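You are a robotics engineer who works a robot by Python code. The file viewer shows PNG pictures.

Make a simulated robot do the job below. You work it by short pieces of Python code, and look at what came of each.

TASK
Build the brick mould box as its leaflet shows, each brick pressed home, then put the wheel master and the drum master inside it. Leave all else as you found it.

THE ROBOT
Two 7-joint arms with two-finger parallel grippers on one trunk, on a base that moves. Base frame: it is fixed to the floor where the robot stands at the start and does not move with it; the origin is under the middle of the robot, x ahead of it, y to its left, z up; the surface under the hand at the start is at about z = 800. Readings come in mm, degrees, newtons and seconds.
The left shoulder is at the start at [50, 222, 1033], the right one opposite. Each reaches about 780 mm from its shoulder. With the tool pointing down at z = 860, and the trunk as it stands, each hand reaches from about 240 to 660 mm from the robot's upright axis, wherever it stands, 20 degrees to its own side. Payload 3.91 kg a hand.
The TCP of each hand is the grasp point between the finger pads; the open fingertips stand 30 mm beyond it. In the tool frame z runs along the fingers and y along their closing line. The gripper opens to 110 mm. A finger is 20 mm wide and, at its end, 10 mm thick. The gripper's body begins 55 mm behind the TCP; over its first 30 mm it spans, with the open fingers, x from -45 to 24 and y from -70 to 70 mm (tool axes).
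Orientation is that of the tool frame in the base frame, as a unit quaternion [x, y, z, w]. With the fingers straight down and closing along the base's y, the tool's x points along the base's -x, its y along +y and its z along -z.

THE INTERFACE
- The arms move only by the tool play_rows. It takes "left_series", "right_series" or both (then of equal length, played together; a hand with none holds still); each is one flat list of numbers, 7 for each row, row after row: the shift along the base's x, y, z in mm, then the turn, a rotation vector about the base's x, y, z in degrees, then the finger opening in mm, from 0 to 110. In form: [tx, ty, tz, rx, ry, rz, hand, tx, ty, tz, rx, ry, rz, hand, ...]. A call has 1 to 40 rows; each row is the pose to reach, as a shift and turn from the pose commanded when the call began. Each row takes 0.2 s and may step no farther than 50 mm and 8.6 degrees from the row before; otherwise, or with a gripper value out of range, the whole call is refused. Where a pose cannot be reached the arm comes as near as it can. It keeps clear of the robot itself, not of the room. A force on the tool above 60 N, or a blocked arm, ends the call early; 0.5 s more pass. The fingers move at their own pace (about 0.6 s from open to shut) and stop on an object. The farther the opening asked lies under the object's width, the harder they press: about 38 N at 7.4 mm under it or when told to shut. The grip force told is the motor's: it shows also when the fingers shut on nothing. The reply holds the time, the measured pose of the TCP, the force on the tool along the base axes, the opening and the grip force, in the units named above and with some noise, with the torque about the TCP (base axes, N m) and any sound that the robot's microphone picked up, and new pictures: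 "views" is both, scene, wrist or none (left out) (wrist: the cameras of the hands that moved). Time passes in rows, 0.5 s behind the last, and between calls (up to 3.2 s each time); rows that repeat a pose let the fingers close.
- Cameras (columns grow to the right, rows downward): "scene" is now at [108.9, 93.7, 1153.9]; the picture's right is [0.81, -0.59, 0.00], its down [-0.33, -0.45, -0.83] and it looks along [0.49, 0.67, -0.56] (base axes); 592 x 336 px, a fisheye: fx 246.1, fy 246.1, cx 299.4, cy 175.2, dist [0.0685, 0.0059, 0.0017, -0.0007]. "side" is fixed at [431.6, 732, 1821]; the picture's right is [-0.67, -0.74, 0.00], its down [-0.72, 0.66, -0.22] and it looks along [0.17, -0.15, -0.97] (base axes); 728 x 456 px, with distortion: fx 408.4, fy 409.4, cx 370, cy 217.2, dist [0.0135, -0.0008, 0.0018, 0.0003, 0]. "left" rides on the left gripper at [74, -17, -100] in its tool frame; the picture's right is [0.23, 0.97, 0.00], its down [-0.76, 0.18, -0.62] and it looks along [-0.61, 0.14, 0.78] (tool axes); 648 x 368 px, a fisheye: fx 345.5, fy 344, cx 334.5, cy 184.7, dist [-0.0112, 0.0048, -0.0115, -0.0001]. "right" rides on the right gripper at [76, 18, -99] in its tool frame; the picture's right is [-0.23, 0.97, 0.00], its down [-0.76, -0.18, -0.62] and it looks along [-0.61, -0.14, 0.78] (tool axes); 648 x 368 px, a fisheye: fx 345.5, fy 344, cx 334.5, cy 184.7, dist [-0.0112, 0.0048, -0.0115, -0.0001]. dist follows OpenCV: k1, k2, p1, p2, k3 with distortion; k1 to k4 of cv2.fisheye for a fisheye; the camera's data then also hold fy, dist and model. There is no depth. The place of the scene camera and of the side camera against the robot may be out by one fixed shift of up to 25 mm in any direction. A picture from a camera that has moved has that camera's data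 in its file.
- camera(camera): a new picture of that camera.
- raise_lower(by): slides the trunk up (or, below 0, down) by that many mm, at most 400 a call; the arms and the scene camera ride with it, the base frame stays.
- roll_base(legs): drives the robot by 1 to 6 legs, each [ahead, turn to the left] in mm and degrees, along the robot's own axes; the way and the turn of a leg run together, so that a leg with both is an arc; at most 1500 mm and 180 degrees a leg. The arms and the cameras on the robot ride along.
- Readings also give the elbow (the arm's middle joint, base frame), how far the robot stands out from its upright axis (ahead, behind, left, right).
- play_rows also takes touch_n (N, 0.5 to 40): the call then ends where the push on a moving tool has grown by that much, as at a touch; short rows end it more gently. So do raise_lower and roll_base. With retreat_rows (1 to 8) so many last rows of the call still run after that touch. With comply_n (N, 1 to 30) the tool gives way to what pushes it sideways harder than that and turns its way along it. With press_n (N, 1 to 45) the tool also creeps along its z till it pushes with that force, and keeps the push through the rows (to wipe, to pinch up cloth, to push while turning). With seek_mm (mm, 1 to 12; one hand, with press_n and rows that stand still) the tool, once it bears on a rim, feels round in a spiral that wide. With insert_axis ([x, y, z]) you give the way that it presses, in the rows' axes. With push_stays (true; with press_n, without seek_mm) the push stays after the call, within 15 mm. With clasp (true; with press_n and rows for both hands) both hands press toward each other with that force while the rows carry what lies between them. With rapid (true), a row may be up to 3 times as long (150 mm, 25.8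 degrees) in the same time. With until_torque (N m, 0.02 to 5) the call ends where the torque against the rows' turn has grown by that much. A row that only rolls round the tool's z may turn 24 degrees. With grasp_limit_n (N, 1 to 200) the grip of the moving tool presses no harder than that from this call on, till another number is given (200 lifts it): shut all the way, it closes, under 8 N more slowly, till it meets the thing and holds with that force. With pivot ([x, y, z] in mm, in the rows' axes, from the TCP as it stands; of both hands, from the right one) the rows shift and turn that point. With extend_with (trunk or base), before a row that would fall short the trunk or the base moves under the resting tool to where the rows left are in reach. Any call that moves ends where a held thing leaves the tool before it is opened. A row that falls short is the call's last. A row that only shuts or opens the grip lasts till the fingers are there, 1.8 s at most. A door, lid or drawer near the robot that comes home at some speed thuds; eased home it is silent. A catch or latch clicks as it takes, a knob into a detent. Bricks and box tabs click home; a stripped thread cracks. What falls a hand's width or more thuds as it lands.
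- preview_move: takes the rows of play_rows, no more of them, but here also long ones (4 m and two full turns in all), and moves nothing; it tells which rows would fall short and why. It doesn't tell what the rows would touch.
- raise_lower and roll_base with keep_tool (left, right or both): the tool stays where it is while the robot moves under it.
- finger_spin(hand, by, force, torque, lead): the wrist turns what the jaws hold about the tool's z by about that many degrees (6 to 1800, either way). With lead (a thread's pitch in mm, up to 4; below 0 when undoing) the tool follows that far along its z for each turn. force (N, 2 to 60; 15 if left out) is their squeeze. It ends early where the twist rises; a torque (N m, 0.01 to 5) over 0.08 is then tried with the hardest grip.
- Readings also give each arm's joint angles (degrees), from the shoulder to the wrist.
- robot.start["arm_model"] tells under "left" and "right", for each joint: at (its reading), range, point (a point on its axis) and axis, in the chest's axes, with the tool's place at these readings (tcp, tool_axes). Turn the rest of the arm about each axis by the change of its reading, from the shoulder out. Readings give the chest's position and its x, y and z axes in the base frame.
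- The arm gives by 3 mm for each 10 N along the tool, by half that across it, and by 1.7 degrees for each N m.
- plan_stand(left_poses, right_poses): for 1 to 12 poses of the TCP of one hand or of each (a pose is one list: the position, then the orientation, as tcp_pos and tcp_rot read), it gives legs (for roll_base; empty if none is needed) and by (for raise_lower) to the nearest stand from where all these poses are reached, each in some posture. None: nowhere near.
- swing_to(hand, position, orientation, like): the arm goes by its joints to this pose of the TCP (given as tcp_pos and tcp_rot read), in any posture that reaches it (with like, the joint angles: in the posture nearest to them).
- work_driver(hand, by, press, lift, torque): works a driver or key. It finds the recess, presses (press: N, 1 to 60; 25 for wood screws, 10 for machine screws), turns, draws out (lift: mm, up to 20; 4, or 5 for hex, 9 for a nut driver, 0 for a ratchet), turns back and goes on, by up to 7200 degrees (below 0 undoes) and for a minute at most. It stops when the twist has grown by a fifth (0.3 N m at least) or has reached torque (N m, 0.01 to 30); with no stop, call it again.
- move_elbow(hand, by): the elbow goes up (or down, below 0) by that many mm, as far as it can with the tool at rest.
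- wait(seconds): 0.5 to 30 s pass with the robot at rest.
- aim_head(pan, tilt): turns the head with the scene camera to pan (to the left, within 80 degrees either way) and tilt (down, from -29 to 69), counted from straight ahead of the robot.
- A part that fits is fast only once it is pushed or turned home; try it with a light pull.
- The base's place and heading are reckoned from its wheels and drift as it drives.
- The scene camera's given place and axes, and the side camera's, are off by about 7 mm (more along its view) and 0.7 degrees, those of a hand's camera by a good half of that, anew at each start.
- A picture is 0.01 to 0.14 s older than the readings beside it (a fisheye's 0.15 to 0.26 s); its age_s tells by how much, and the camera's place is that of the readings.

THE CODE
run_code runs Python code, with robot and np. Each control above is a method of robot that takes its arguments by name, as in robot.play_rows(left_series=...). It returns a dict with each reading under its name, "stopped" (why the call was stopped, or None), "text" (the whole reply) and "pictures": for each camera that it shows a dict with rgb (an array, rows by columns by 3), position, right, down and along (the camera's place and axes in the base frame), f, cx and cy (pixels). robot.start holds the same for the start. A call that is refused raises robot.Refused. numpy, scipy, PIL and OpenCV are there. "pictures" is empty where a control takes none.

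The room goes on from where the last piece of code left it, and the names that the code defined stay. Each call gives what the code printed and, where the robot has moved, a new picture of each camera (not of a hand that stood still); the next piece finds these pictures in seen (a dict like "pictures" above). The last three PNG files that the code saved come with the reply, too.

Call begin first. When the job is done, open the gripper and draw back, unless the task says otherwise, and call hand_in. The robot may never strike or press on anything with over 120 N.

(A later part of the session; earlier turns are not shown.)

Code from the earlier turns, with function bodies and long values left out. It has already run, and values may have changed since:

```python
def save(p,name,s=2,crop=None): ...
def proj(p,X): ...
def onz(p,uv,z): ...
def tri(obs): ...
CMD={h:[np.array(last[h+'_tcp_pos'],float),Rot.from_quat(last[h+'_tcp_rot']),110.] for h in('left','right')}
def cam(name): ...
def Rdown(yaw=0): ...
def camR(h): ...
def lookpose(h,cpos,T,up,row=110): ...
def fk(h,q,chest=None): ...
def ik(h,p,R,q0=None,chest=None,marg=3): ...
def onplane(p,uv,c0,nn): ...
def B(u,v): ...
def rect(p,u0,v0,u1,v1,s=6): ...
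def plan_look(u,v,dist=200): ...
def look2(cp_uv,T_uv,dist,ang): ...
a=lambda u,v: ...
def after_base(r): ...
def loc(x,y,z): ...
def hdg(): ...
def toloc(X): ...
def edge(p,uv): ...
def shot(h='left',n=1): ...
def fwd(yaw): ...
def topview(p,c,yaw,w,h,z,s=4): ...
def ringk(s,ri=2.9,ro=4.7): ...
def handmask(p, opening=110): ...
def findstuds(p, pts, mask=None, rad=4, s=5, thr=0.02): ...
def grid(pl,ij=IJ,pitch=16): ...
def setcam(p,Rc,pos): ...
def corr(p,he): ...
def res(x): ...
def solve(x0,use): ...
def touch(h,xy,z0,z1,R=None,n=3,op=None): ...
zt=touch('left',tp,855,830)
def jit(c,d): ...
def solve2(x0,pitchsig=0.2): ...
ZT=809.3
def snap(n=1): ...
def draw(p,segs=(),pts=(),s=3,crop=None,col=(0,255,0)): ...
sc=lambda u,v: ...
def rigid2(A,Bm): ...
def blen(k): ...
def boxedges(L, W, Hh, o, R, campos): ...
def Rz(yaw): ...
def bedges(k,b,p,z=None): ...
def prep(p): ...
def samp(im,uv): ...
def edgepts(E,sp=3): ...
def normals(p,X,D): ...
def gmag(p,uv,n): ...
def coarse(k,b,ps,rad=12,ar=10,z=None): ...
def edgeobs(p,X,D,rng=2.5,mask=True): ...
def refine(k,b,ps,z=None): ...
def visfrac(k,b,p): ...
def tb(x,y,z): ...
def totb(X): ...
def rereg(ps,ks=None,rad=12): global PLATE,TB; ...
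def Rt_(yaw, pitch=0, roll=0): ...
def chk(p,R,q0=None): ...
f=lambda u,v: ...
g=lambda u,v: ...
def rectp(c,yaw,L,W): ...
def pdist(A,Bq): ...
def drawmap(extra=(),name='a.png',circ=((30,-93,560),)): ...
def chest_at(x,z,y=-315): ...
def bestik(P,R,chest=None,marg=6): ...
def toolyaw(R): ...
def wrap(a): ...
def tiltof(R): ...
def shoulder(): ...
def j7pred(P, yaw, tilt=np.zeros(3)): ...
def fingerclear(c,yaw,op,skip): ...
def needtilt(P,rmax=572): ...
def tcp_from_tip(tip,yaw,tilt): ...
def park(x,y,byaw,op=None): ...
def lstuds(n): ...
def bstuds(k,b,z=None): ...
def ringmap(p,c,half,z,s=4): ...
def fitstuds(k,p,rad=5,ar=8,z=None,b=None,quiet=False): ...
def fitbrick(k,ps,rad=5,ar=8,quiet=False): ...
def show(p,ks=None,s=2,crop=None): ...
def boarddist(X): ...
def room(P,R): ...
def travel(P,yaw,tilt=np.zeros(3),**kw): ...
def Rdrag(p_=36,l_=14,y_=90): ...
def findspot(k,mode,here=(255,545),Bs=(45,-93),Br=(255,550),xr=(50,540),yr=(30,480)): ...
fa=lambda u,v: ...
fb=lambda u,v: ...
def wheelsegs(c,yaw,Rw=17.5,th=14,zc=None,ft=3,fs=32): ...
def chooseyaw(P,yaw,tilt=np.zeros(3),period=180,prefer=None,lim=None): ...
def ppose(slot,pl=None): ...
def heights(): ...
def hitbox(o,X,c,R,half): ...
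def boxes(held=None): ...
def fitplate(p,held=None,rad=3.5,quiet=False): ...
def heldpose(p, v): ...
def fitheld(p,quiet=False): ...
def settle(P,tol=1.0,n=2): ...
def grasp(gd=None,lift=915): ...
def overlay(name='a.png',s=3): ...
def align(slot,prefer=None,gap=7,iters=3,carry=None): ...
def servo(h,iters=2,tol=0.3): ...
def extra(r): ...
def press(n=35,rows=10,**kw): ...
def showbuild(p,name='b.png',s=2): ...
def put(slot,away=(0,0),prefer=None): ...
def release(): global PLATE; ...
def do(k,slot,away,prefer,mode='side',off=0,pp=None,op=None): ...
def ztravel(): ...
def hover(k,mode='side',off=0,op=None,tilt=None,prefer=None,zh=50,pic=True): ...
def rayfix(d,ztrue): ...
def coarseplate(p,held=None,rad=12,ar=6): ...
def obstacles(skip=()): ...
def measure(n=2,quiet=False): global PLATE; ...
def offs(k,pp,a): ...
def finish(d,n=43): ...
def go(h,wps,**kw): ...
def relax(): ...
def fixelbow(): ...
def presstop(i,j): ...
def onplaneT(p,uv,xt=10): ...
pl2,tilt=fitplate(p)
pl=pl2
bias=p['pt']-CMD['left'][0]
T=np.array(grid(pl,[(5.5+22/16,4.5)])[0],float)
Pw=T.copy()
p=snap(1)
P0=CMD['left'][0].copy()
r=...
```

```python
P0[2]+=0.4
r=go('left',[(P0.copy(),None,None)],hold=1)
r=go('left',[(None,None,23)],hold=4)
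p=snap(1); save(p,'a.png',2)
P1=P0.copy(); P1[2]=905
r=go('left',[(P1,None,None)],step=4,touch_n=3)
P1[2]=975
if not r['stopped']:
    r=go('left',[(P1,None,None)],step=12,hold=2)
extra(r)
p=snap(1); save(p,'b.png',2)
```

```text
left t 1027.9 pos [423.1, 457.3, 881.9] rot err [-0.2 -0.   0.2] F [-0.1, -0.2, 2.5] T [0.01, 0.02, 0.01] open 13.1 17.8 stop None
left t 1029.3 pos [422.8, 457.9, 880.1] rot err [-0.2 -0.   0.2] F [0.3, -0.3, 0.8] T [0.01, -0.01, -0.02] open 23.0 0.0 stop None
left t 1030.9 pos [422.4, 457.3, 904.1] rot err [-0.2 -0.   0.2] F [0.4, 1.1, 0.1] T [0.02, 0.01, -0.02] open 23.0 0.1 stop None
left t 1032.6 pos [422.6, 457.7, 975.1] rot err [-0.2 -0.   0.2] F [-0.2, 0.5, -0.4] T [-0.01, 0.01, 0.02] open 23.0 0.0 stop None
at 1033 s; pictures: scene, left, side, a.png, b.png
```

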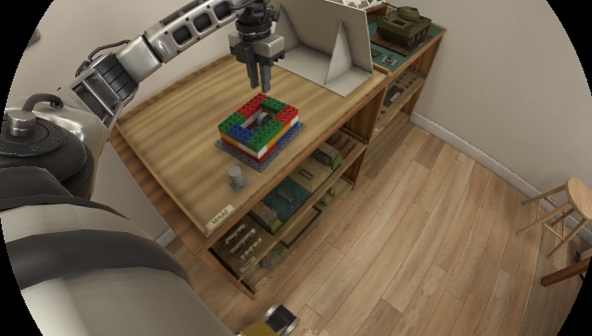

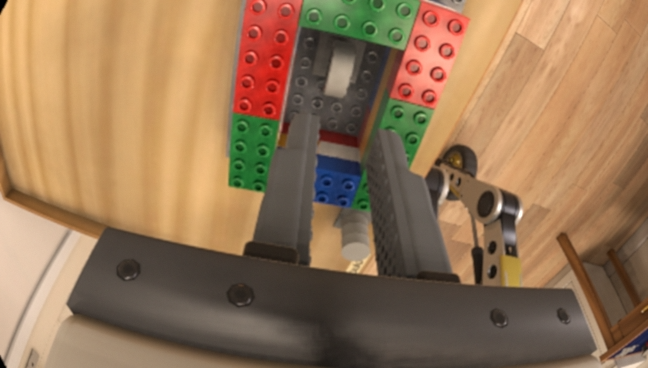

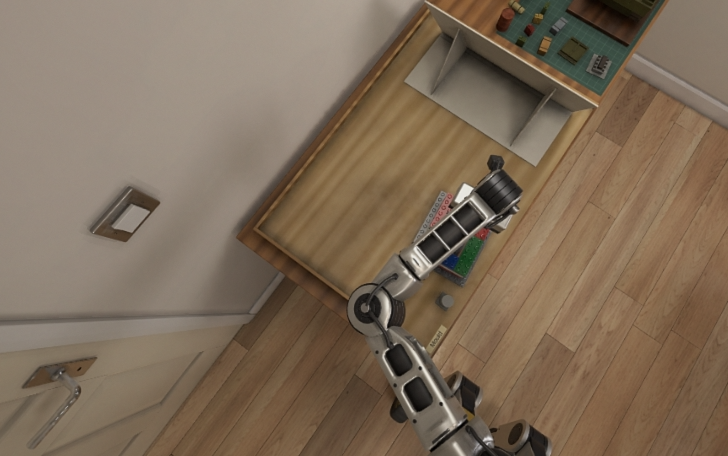

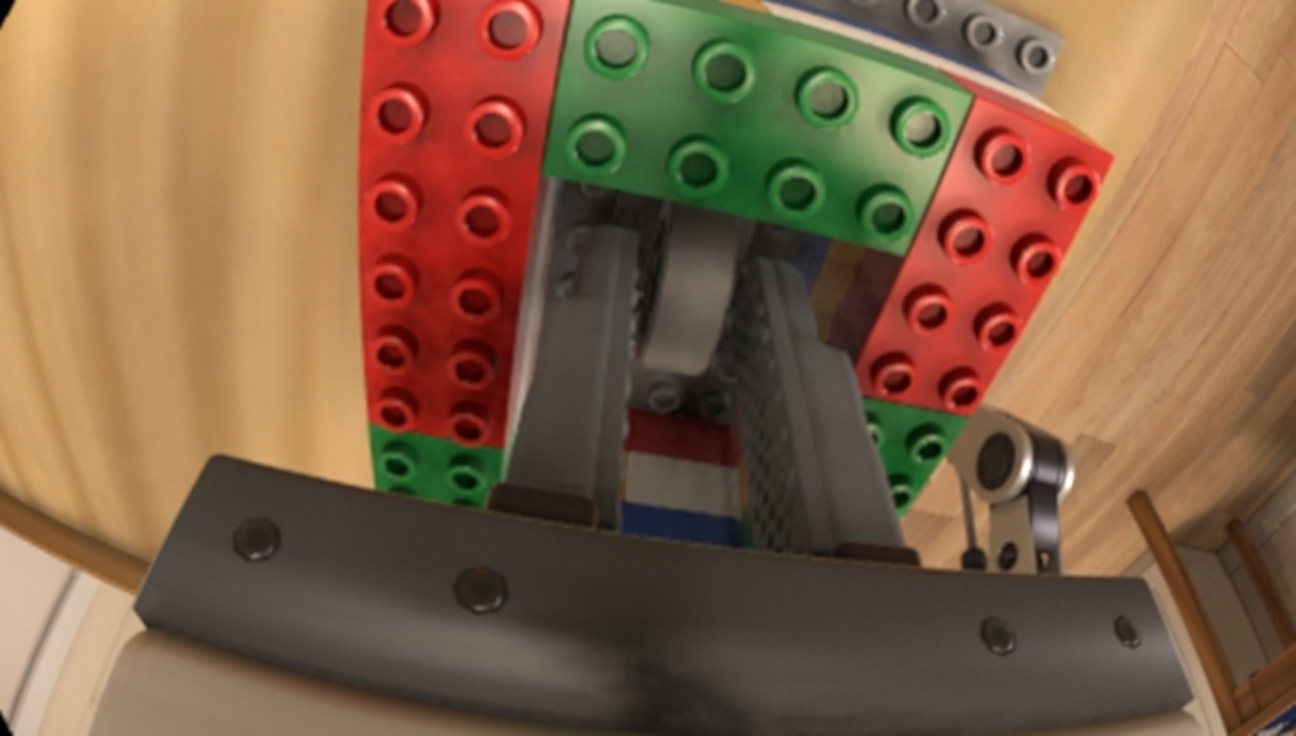

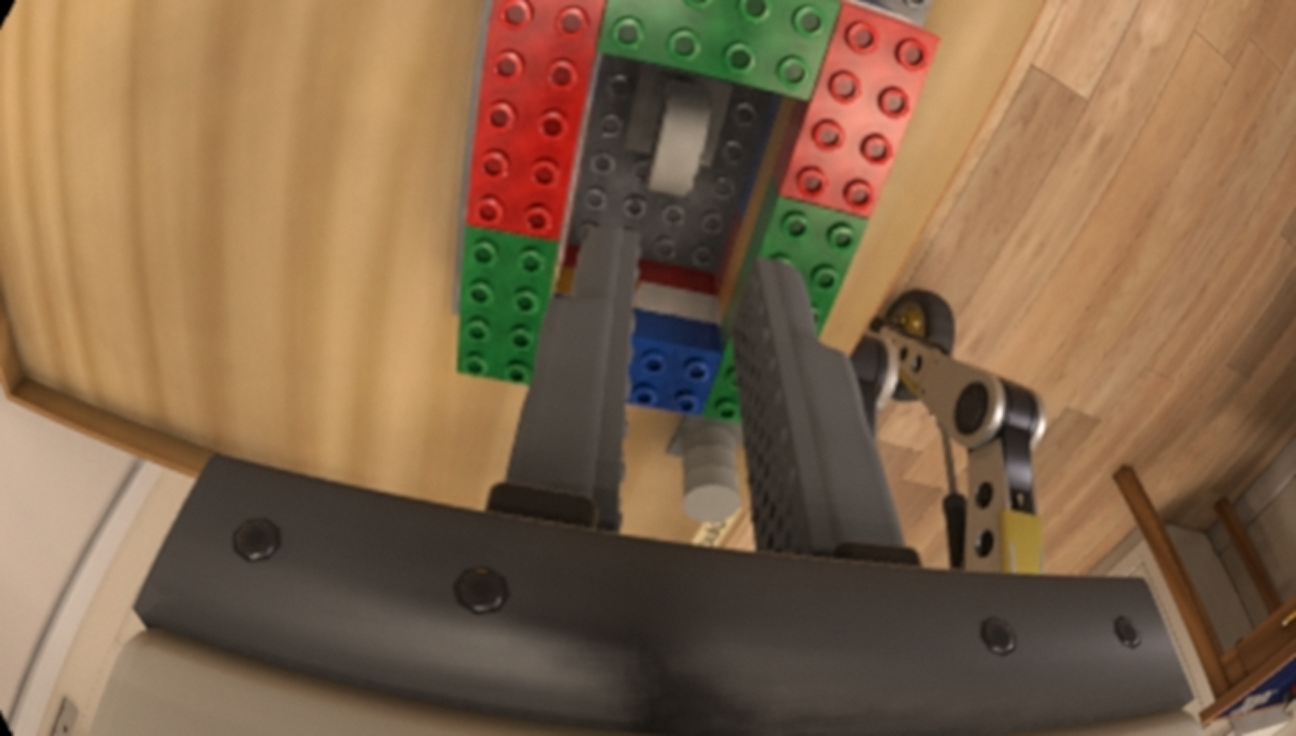

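```python
y0=toolyaw(CMD['left'][1])
Pd=tb(156,46,960)
print(Pd,y0)
travel(Pd,y0,0,op=70,hold=3)
pA=snap(1); save(pA,'a.png',2)
Pd2=tb(126,66,940)
travel(Pd2,y0,0,op=70,hold=3)
pB=snap(1); save(pB,'b.png',2)
```

```text
[314. 597. 960.] 110.20383507231422
at 1036 s; pictures: scene, left, side, a.png, b.png
```

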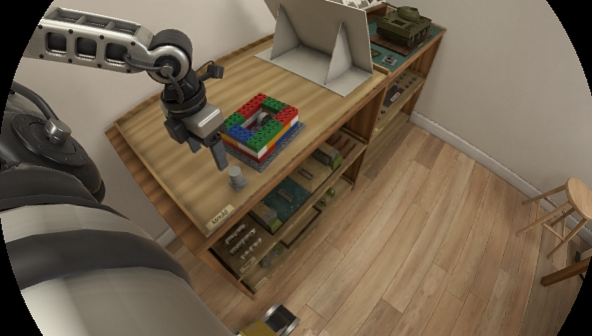

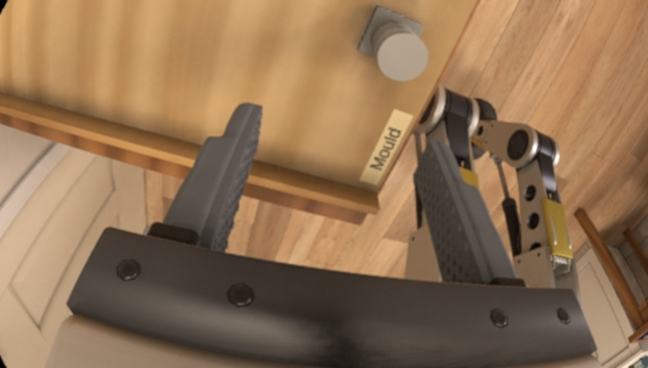

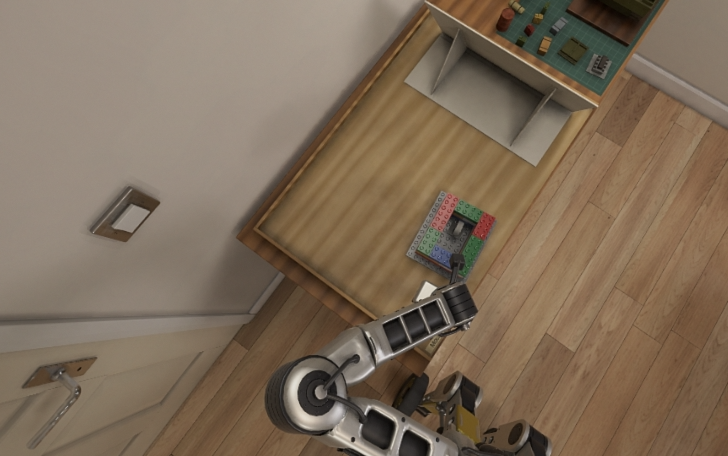

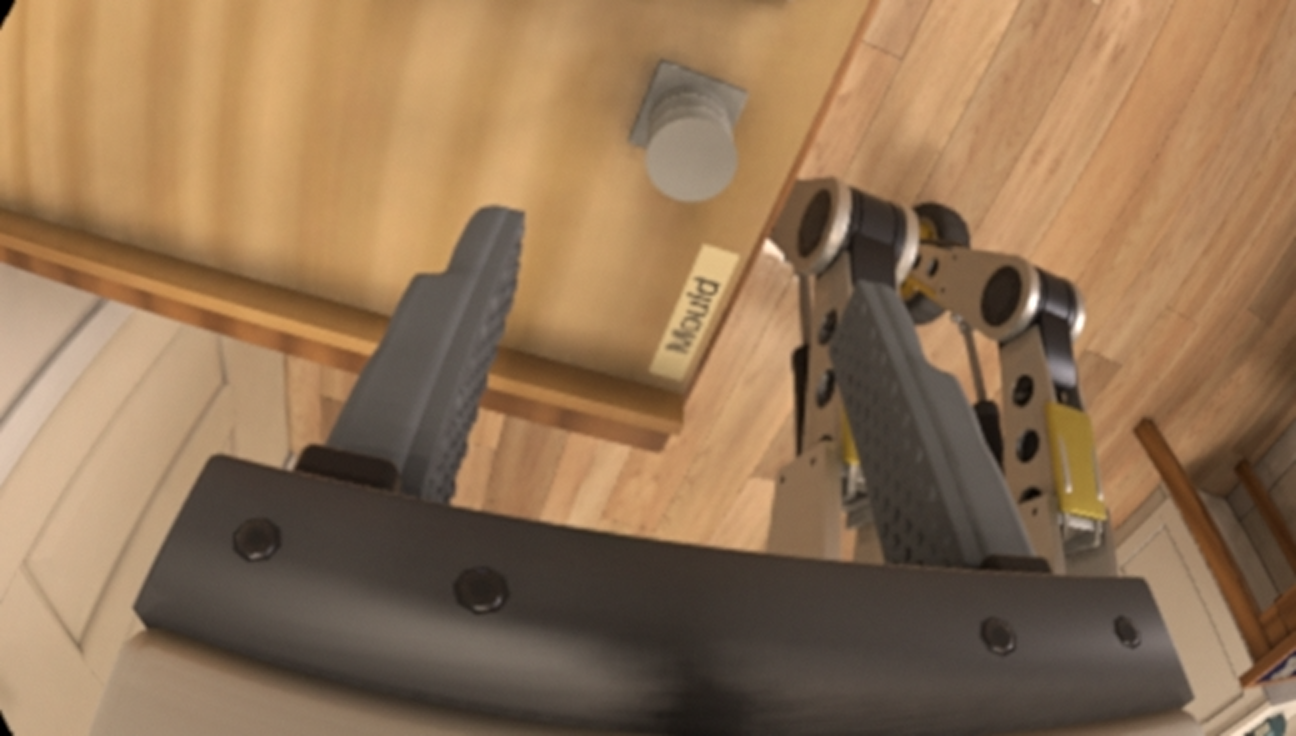

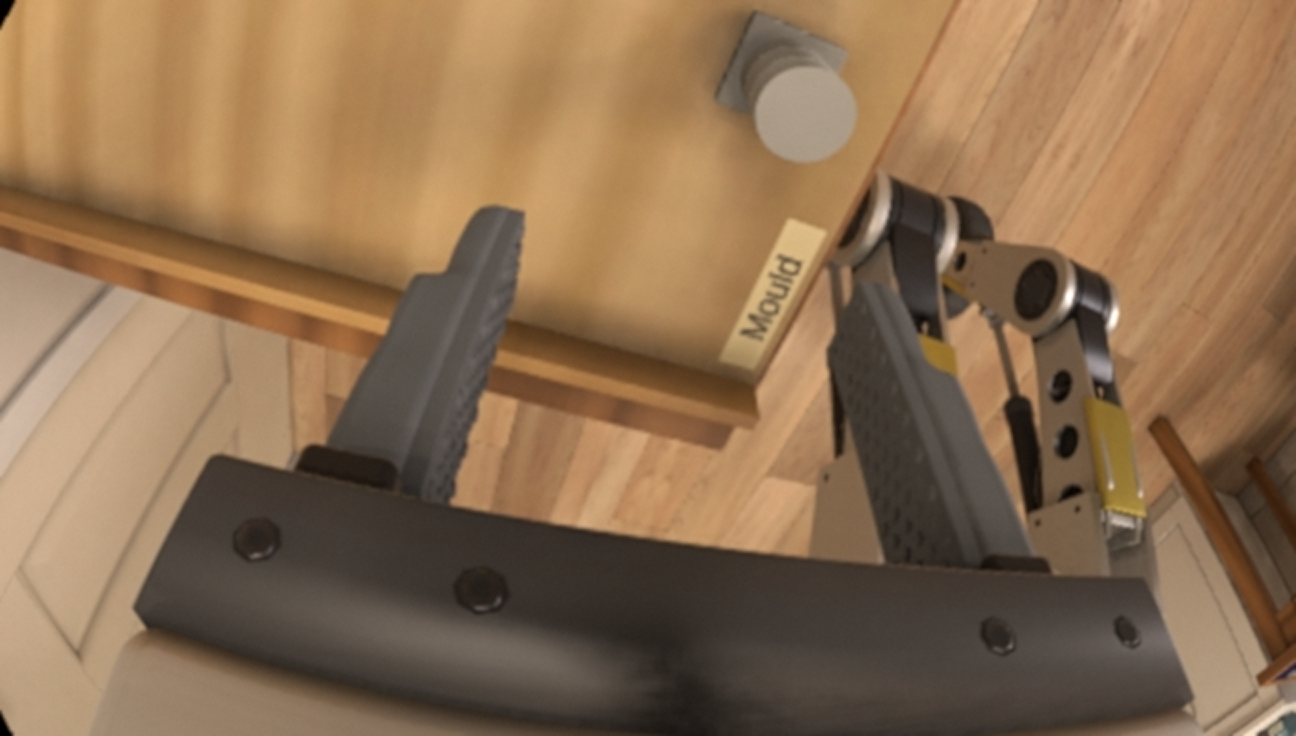

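```python
def h(u,v): return np.array([u/2-0.25,v/2-0.25])
top=tri([(pA,h(691,159)),(pB,h(805,113)),(p,h(711,502))]); print(top)
top2=tri([(pA,h(691,159)),(pB,h(805,113))]); print(top2)
for pp,cs in ((pA,[(662,61),(747,92),(630,136)]),(pB,[(756,12),(847,51),(717,96)])):
    Q=[onz(pp,h(*c),ZT+3) for c in cs]
    print(Q, np.linalg.norm(Q[1]-Q[0]),np.linalg.norm(Q[2]-Q[0]),(Q[1]+Q[2])/2, np.degrees(np.arctan2(*(Q[2]-Q[0])[[1,0]])), np.degrees(np.arctan2(*(Q[1]-Q[0])[[1,0]])))
zt=top[0][2] if isinstance(top,tuple) else top[2]
for pp,a,b in ((pA,(646,159),(736,159)),(pB,(755,113),(856,113))):
    print(np.linalg.norm(onz(pp,h(*a),zt)-onz(pp,h(*b),zt)))
save(pA,'a.png',6,(300,15,390,110))
```

```text
(array([312.4, 595.7, 855.6]), [array([-0.6,  0.1]), array([1.5, 0.4]), array([-0.4, -0.4])])
(array([310.4, 597.5, 847.7]), [array([ 0.2, -0.6]), array([-0.2,  0.6])])
Traceback (most recent call last):
  File "code106", line 6, in <module>
    print(Q, np.linalg.norm(Q[1]-Q[0]),np.linalg.norm(Q[2]-Q[0]),(Q[1]+Q[2])/2, np.degrees(np.arctan2(*(Q[2]-Q[0])[[1,0]])), np.degrees(np.arctan2(*(Q[1]-Q[0])[[1,0]])))
                                                                                                       ~~~~~~~~~~~^^^^^^^
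IndexError: index 1 is out of bounds for axis 0 with size 1
at 1036 s; pictures: none, as the robot has not moved
```

```python
for pp,cs in ((pA,[(662,61),(747,92),(630,136)]),(pB,[(756,12),(847,51),(717,96)])):
    Q=[np.ravel(onz(pp,h(*c),ZT+3)) for c in cs]
    print(Q, np.linalg.norm(Q[1]-Q[0]),np.linalg.norm(Q[2]-Q[0]),(Q[1]+Q[2])/2, np.degrees(np.arctan2(*(Q[2]-Q[0])[[1,0]])), np.degrees(np.arctan2(*(Q[1]-Q[0])[[1,0]])))
for zt in (850,855,860):
  for pp,a,b in ((pA,(646,159),(736,159)),(pB,(755,113),(856,113))):
    A_=np.ravel(onz(pp,h(*a),zt));B_=np.ravel(onz(pp,h(*b),zt))
    print(zt,np.linalg.norm(A_-B_),(A_+B_)/2)
save(pA,'a.png',6,(300,15,390,110))
print(pA['pt'],pB['pt'])
```

```text
[array([331.2, 582.6, 812.3]), array([299.8, 575.4, 812.3]), array([325.3, 613. , 812.3])] 32.21930574512918 30.945443606008048 [312.5 594.2 812.3] 100.9636605397196 -167.189561919541
[array([332.2, 583.5, 812.3]), array([300.5, 576.2, 812.3]), array([325.8, 614.2, 812.3])] 32.5225105596789 31.339072002453143 [313.1 595.2 812.3] 101.79183077152727 -167.0203687951244
850 28.17079393331688 [310.8 597.  850. ]
850 28.710296525677137 [311.1 596.5 850. ]
855 27.480764169068603 [312.1 595.5 855. ]
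855 27.931150780112322 [312.9 595.8 855. ]
860 26.790734404820206 [313.3 594.  860. ]
860 27.152005034547514 [314.6 595.1 860. ]
[315.2 597.3 959.7] [329.  632.6 939.9]
at 1036 s; pictures: a.png
```

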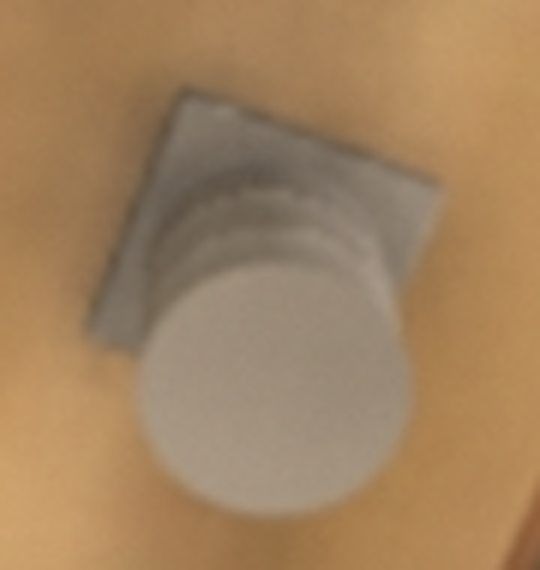

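```python
D=np.array([312.6,595.2,905.])
travel(np.array([D[0],D[1],940.]),102.,0,op=50,hold=1)
r=go('left',[(D.copy(),None,None)],step=8,hold=3)
p=snap(1)
bias=p['pt']-CMD['left'][0]; print(bias)
q=proj(p,np.array([[312.6+13.8*np.cos(a),595.2+13.8*np.sin(a),856] for a in np.linspace(0,2*np.pi,13)]))
import cv2
from PIL import Image
im=cv2.resize(p['rgb'],None,fx=2,fy=2,interpolation=cv2.INTER_CUBIC)
for u,v in q: cv2.circle(im,(int(u*2+.5),int(v*2+.5)),2,(255,0,0),-1)
Image.fromarray(im).save('a.png')
```

```text
left t 1038.3 pos [312.6, 595.3, 903.5] rot err [-0.1  0.2  0.3] F [0.9, -0.8, 0.5] T [-0.01, -0.01, 0.01] open 49.5 0.0 stop None
[ 0.9  0.1 -1.3]
at 1038 s; pictures: scene, left, side, a.png
```

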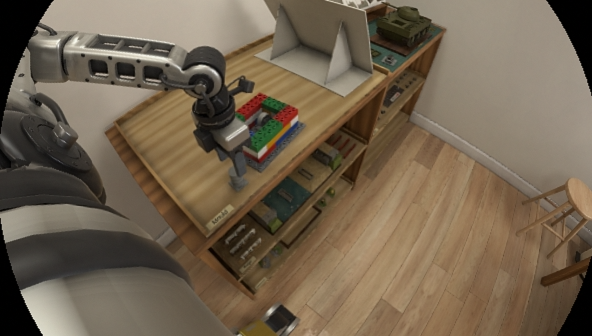

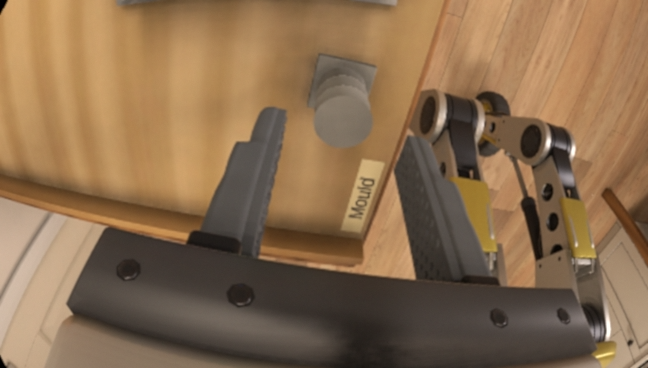

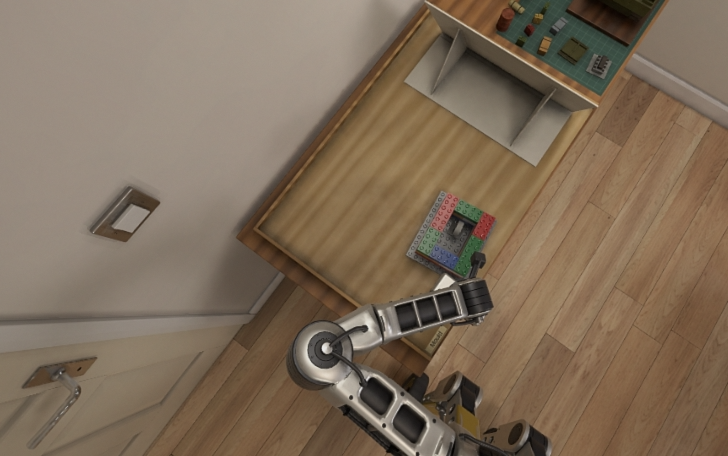

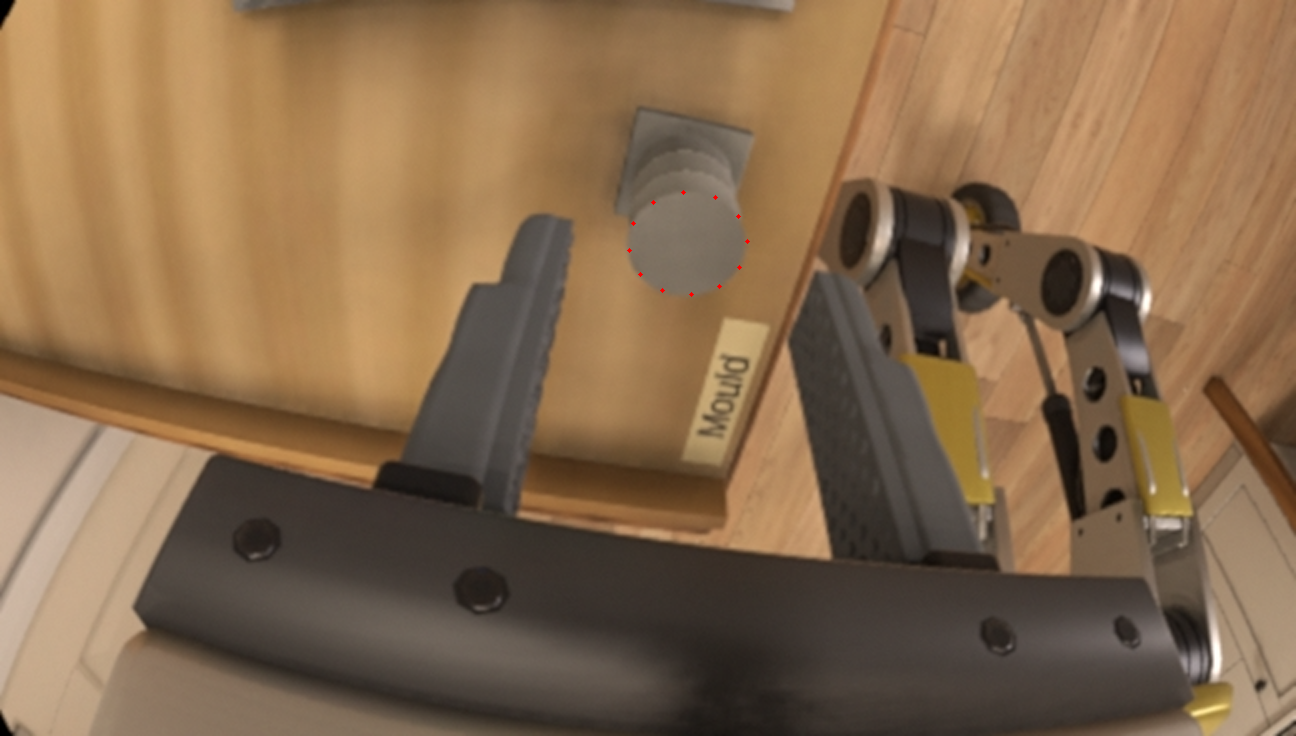

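```python
G=np.array([312.6+0.3-0.5,595.2,874.0])
r=go('left',[(G.copy(),None,None)],step=4,touch_n=3,hold=2)
assert not r['stopped']
r=go('left',[(None,None,36)],hold=2)
p=snap(1); save(p,'a.png',2)
r=go('left',[(None,None,0)],hold=7,grasp_limit_n=18)
zg=r['left_tcp_pos'][2]
p=snap(1); save(p,'b.png',2)
print(p['pt'])
```

```text
left t 1040.5 pos [311.8, 595.2, 872.8] rot err [-0.1  0.2  0.3] F [-0.1, -0.5, 0.1] T [-0.02, -0.05, -0.01] open 49.5 0.0 stop None
left t 1041.7 pos [311.8, 595.2, 872.9] rot err [-0.1  0.2  0.3] F [-0.4, 0.6, 0.8] T [-0.01, 0.01, 0.03] open 35.7 0.0 stop None
left t 1043.9 pos [311.8, 595.2, 872.9] rot err [-0.1  0.2  0.3] F [-0.1, 0.2, -0.8] T [0.0, -0.01, 0.0] open 27.0 17.5 stop None
[312.6 595.3 872.8]
at 1044 s; pictures: scene, left, side, a.png, b.png
```

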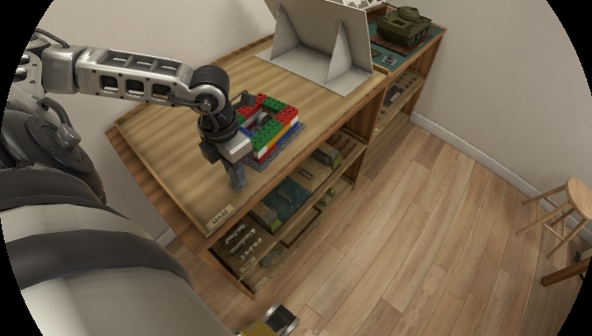

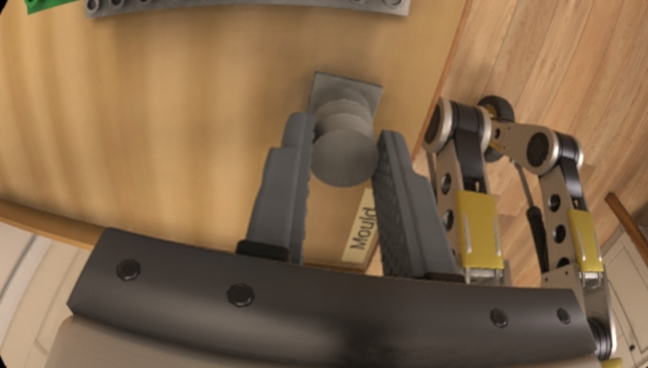

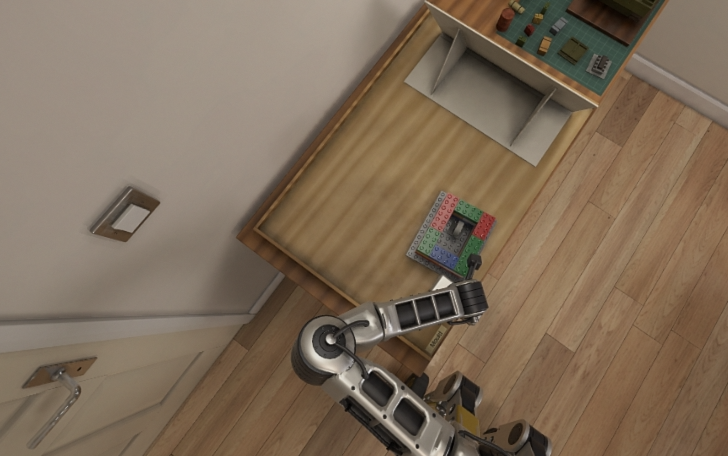

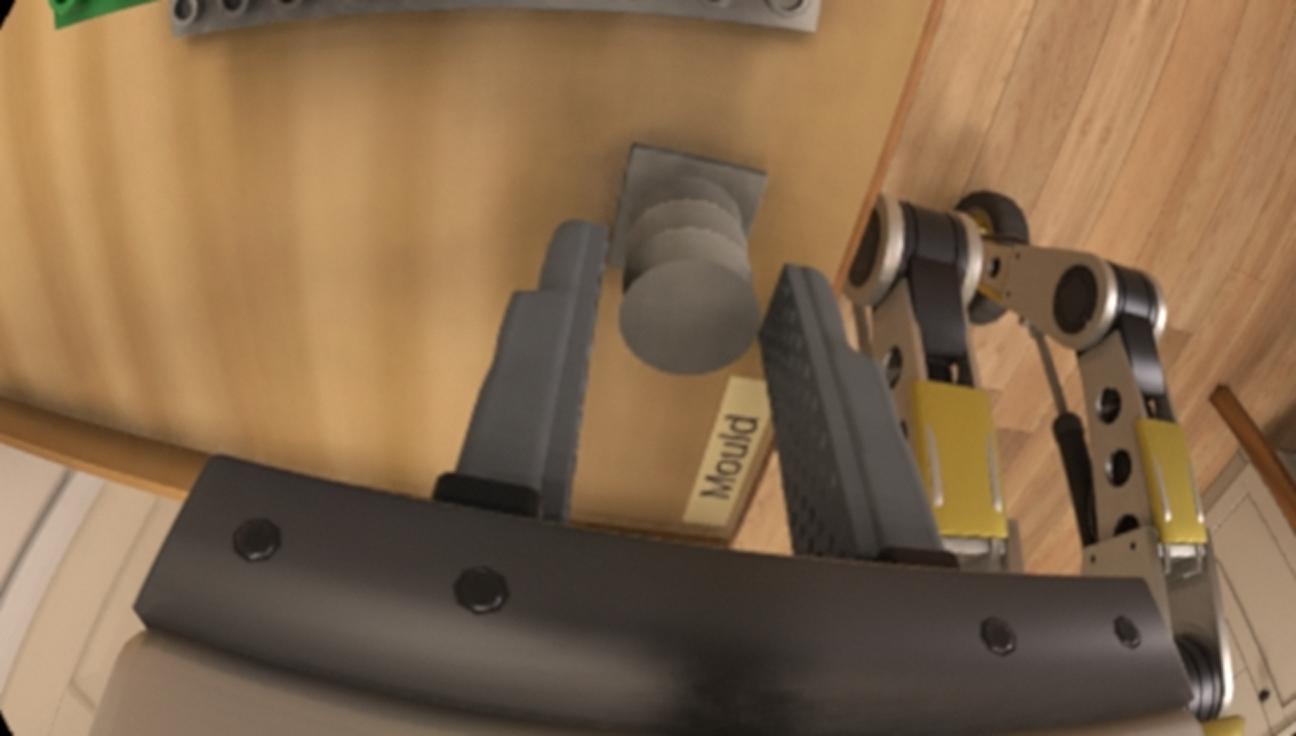

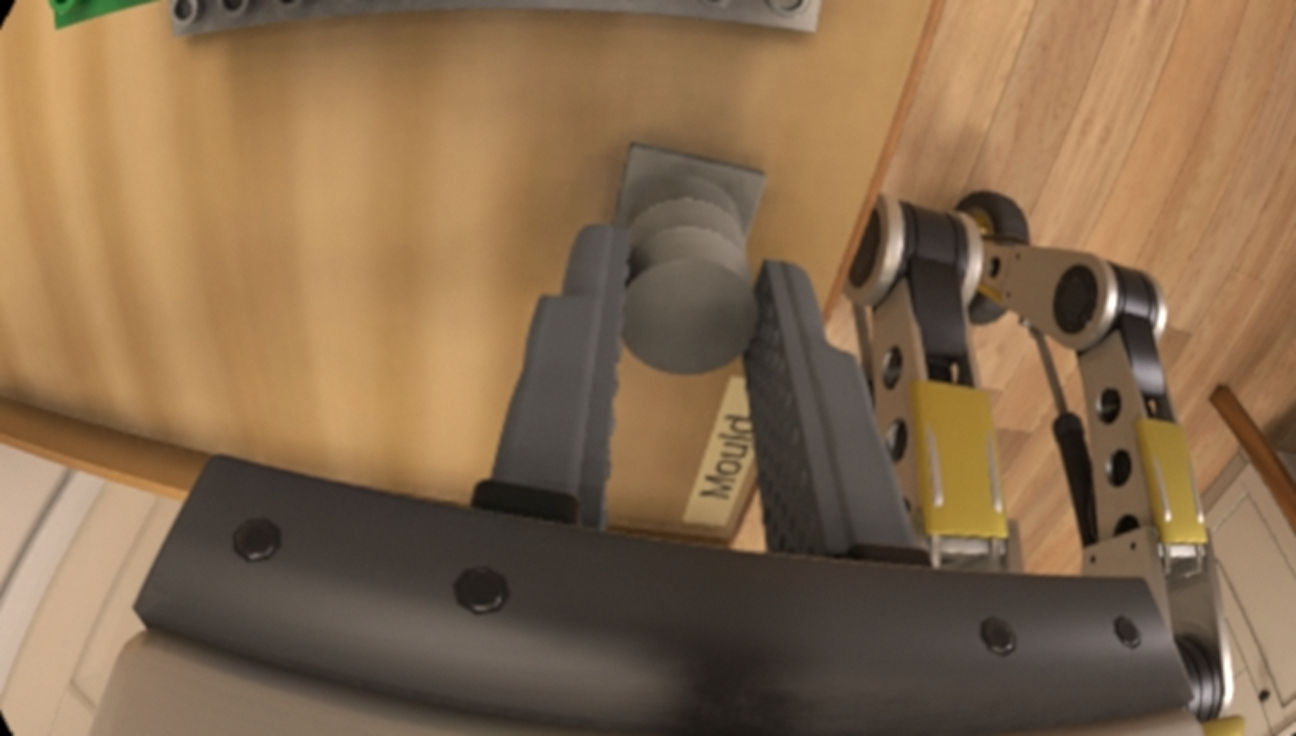

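```python
hd=zg-ZT
P=CMD['left'][0].copy(); P[2]+=15
r=go('left',[(P.copy(),None,None)],step=3,hold=1)
p=snap(1); save(p,'a.png',2)
assert 24<r['left_opening']<29
P[2]=968
r=go('left',[(P.copy(),None,None)],step=12,hold=1)
T=np.array(grid(pl,[(5.5-23/16,4.5)])[0],float)
print(T)
r=travel(np.array([T[0],T[1],968.]),pl[3]+180,0,hold=3)
p=snap(1); save(p,'b.png',2)
pl3,tilt=fitplate(p)
print(pl3,p['pt']-CMD['left'][0],CMD['left'][2])
```

```text
left t 1045.2 pos [311.8, 596.2, 888.1] rot err [-0.1  0.2  0.3] F [0.1, -0.3, -0.3] T [-0.01, 0.0, -0.04] open 27.0 18.4 stop None
left t 1047.0 pos [311.0, 597.0, 966.8] rot err [-0.   0.2  0.3] F [-0.5, 0.0, -0.6] T [0.0, 0.0, 0.02] open 27.0 18.0 stop None
[407.5 498.8 819.2]
 plate n 29 d [-1.94, -0.53, 0.13, -0.5] tilt [0.08, 0.02] rms 0.36
[415.1 475.4 819.2 -70.1] [ 0.2  0.1 -0.1] 0
at 1049 s; pictures: scene, left, side, a.png, b.png
```

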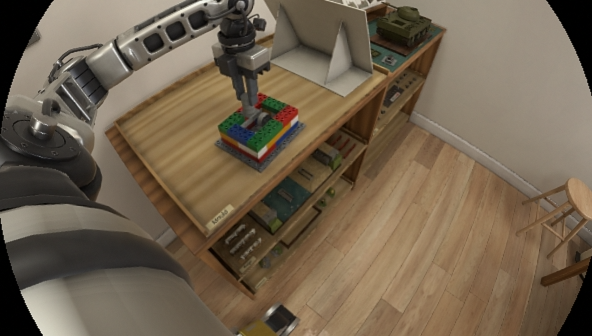

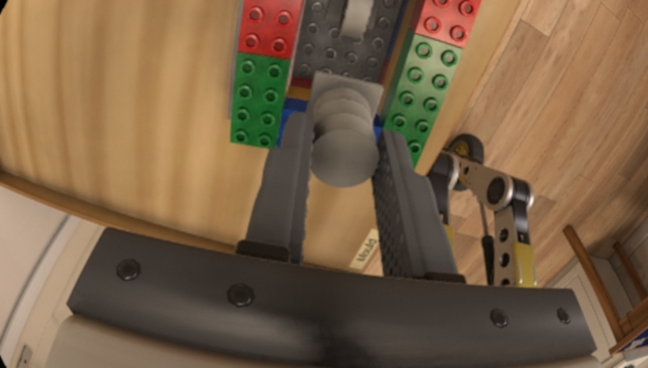

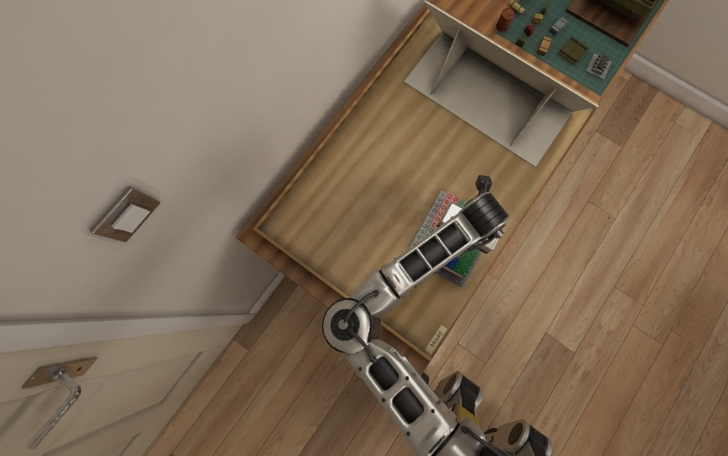

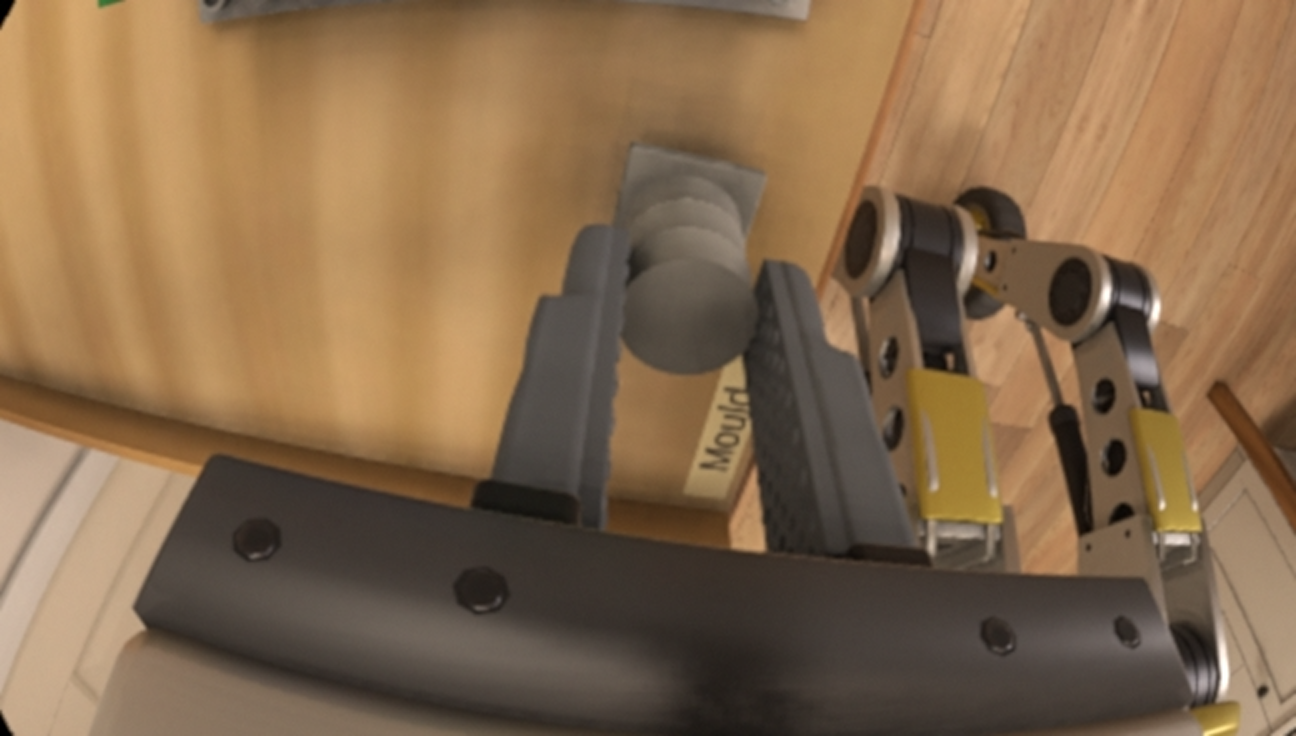

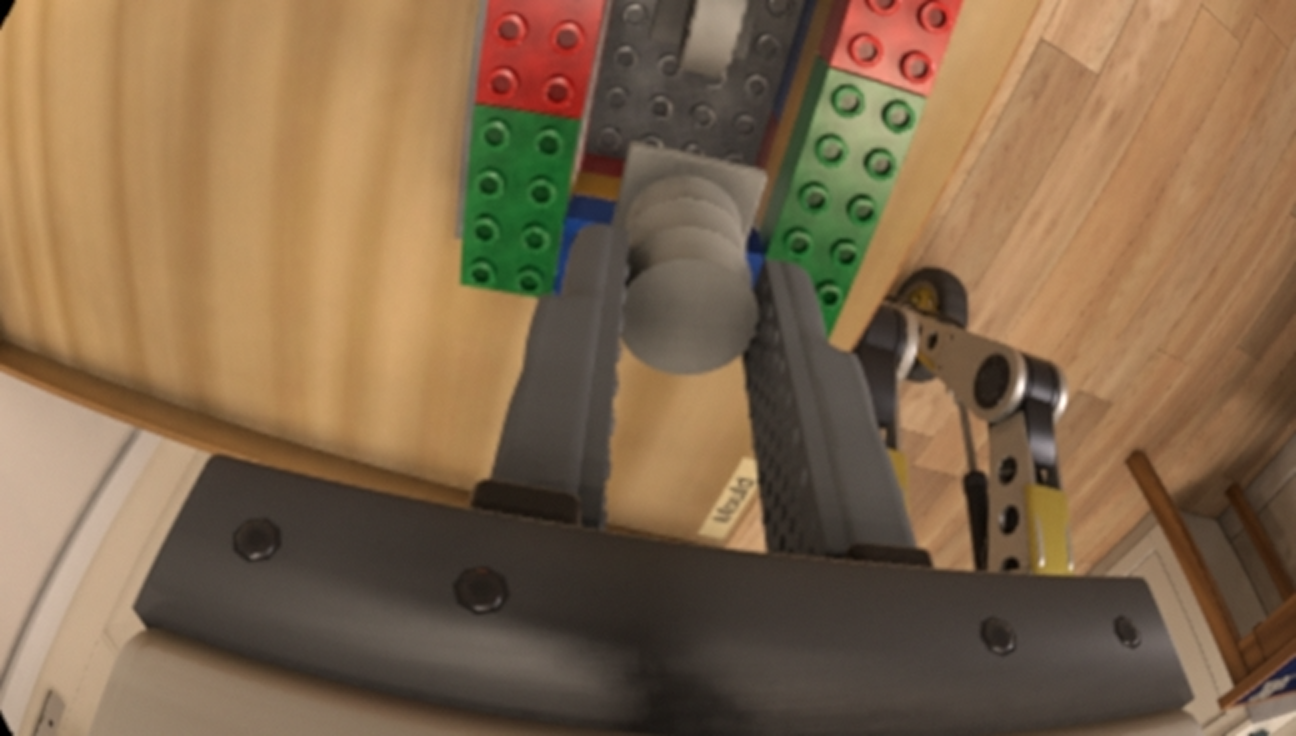

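```python
T=np.array(grid(pl3,[(5.5-23.5/16,4.5)])[0],float)
r=go('left',[(np.array([T[0],T[1],955.]),None,None)],step=6,hold=1)
r=go('left',[(np.array([T[0],T[1],895.]),None,None)],step=4,touch_n=2.5,hold=2)
p=snap(1); save(p,'a.png',2)
print(r['stopped'],p['pt'],T)
```

```text
left t 1049.7 pos [405.4, 498.2, 954.8] rot err [-0.2 -0.   0. ] F [0.1, -0.6, -0.4] T [-0.03, -0.02, 0.03] open 27.0 17.9 stop None
left t 1053.3 pos [407.4, 496.7, 893.3] rot err [-0.1  0.1 -0.1] F [-0.4, 0.5, -0.8] T [-0.03, 0.01, 0.0] open 27.0 18.5 stop None
None [408.1 497.5 893.3] [407.1 497.5 819.2]
at 1053 s; pictures: scene, left, side, a.png
```

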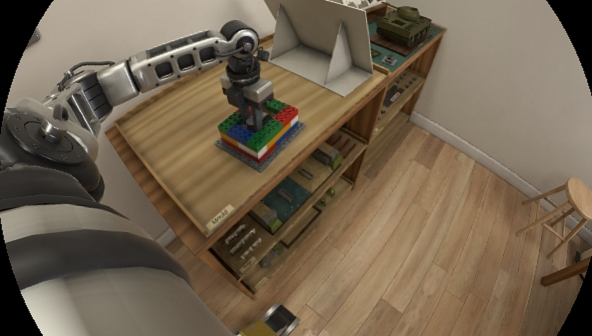

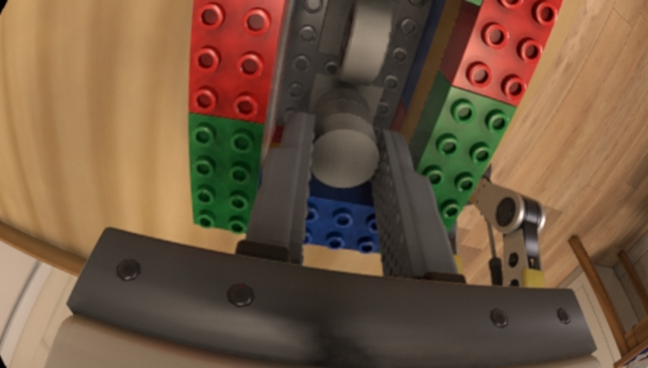

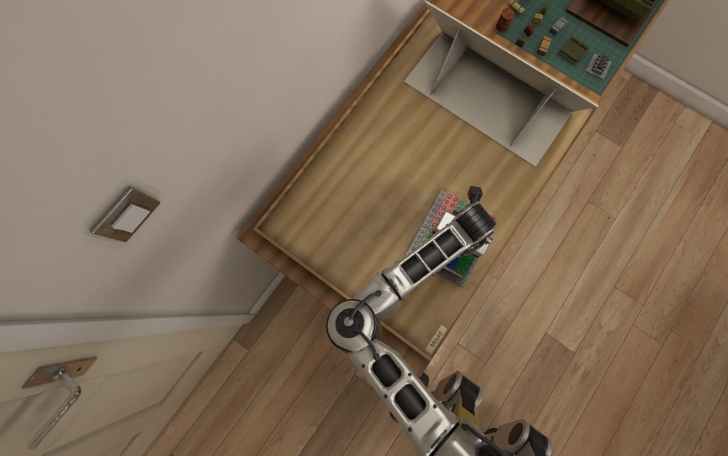

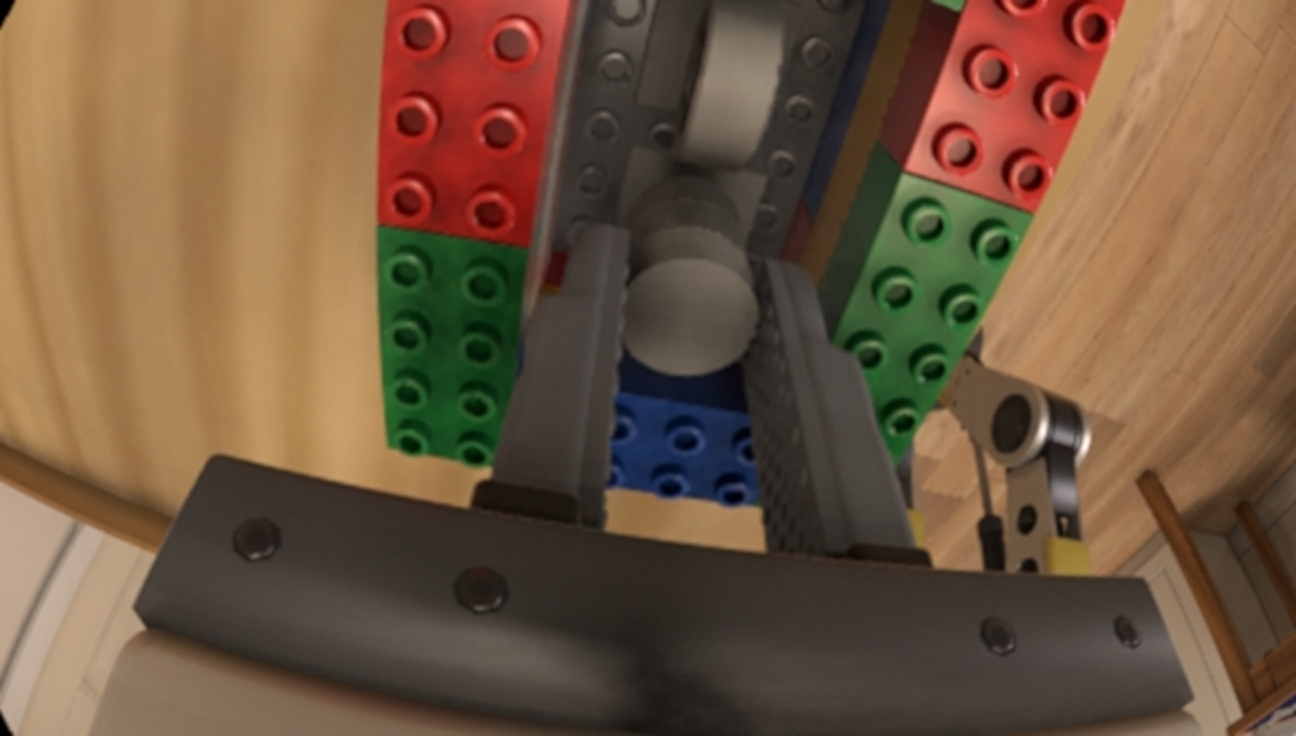

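```python
Pq=np.array([T[0]-0.6,T[1],889.])
r=go('left',[(Pq.copy(),None,None)],step=2,touch_n=3,hold=1)
Pq[2]=878
r=go('left',[(Pq.copy(),None,None)],step=0.6,touch_n=2.0)
print(CMD['left'][0], 819.2+hd)
r=go('left',[(None,None,None)],hold=3)
p=snap(1); save(p,'a.png',2)
```

```text
left t 1054.7 pos [405.5, 496.0, 887.4] rot err [-0.1  0.1 -0.1] F [-0.2, 0.3, 0.3] T [0.04, -0.01, 0.01] open 27.0 18.5 stop None
left t 1057.3 pos [407.0, 498.2, 882.2] rot err [0. 0. 0.] F [0.3, -0.4, 0.2] T [-0.01, 0.01, 0.0] open 27.0 18.0 stop stopped in row 10 (left hand): the force on the tool changed by as much as was asked; the commanded pose now lies on the row's line, as far along as the tool got
[407.  498.2 882.2] 882.8000000000001
left t 1058.1 pos [407.1, 498.2, 882.2] rot err [0. 0. 0.] F [0.2, 0.8, 0.0] T [0.0, 0.04, 0.0] open 27.0 18.4 stop None
at 1058 s; pictures: scene, left, side, a.png
```

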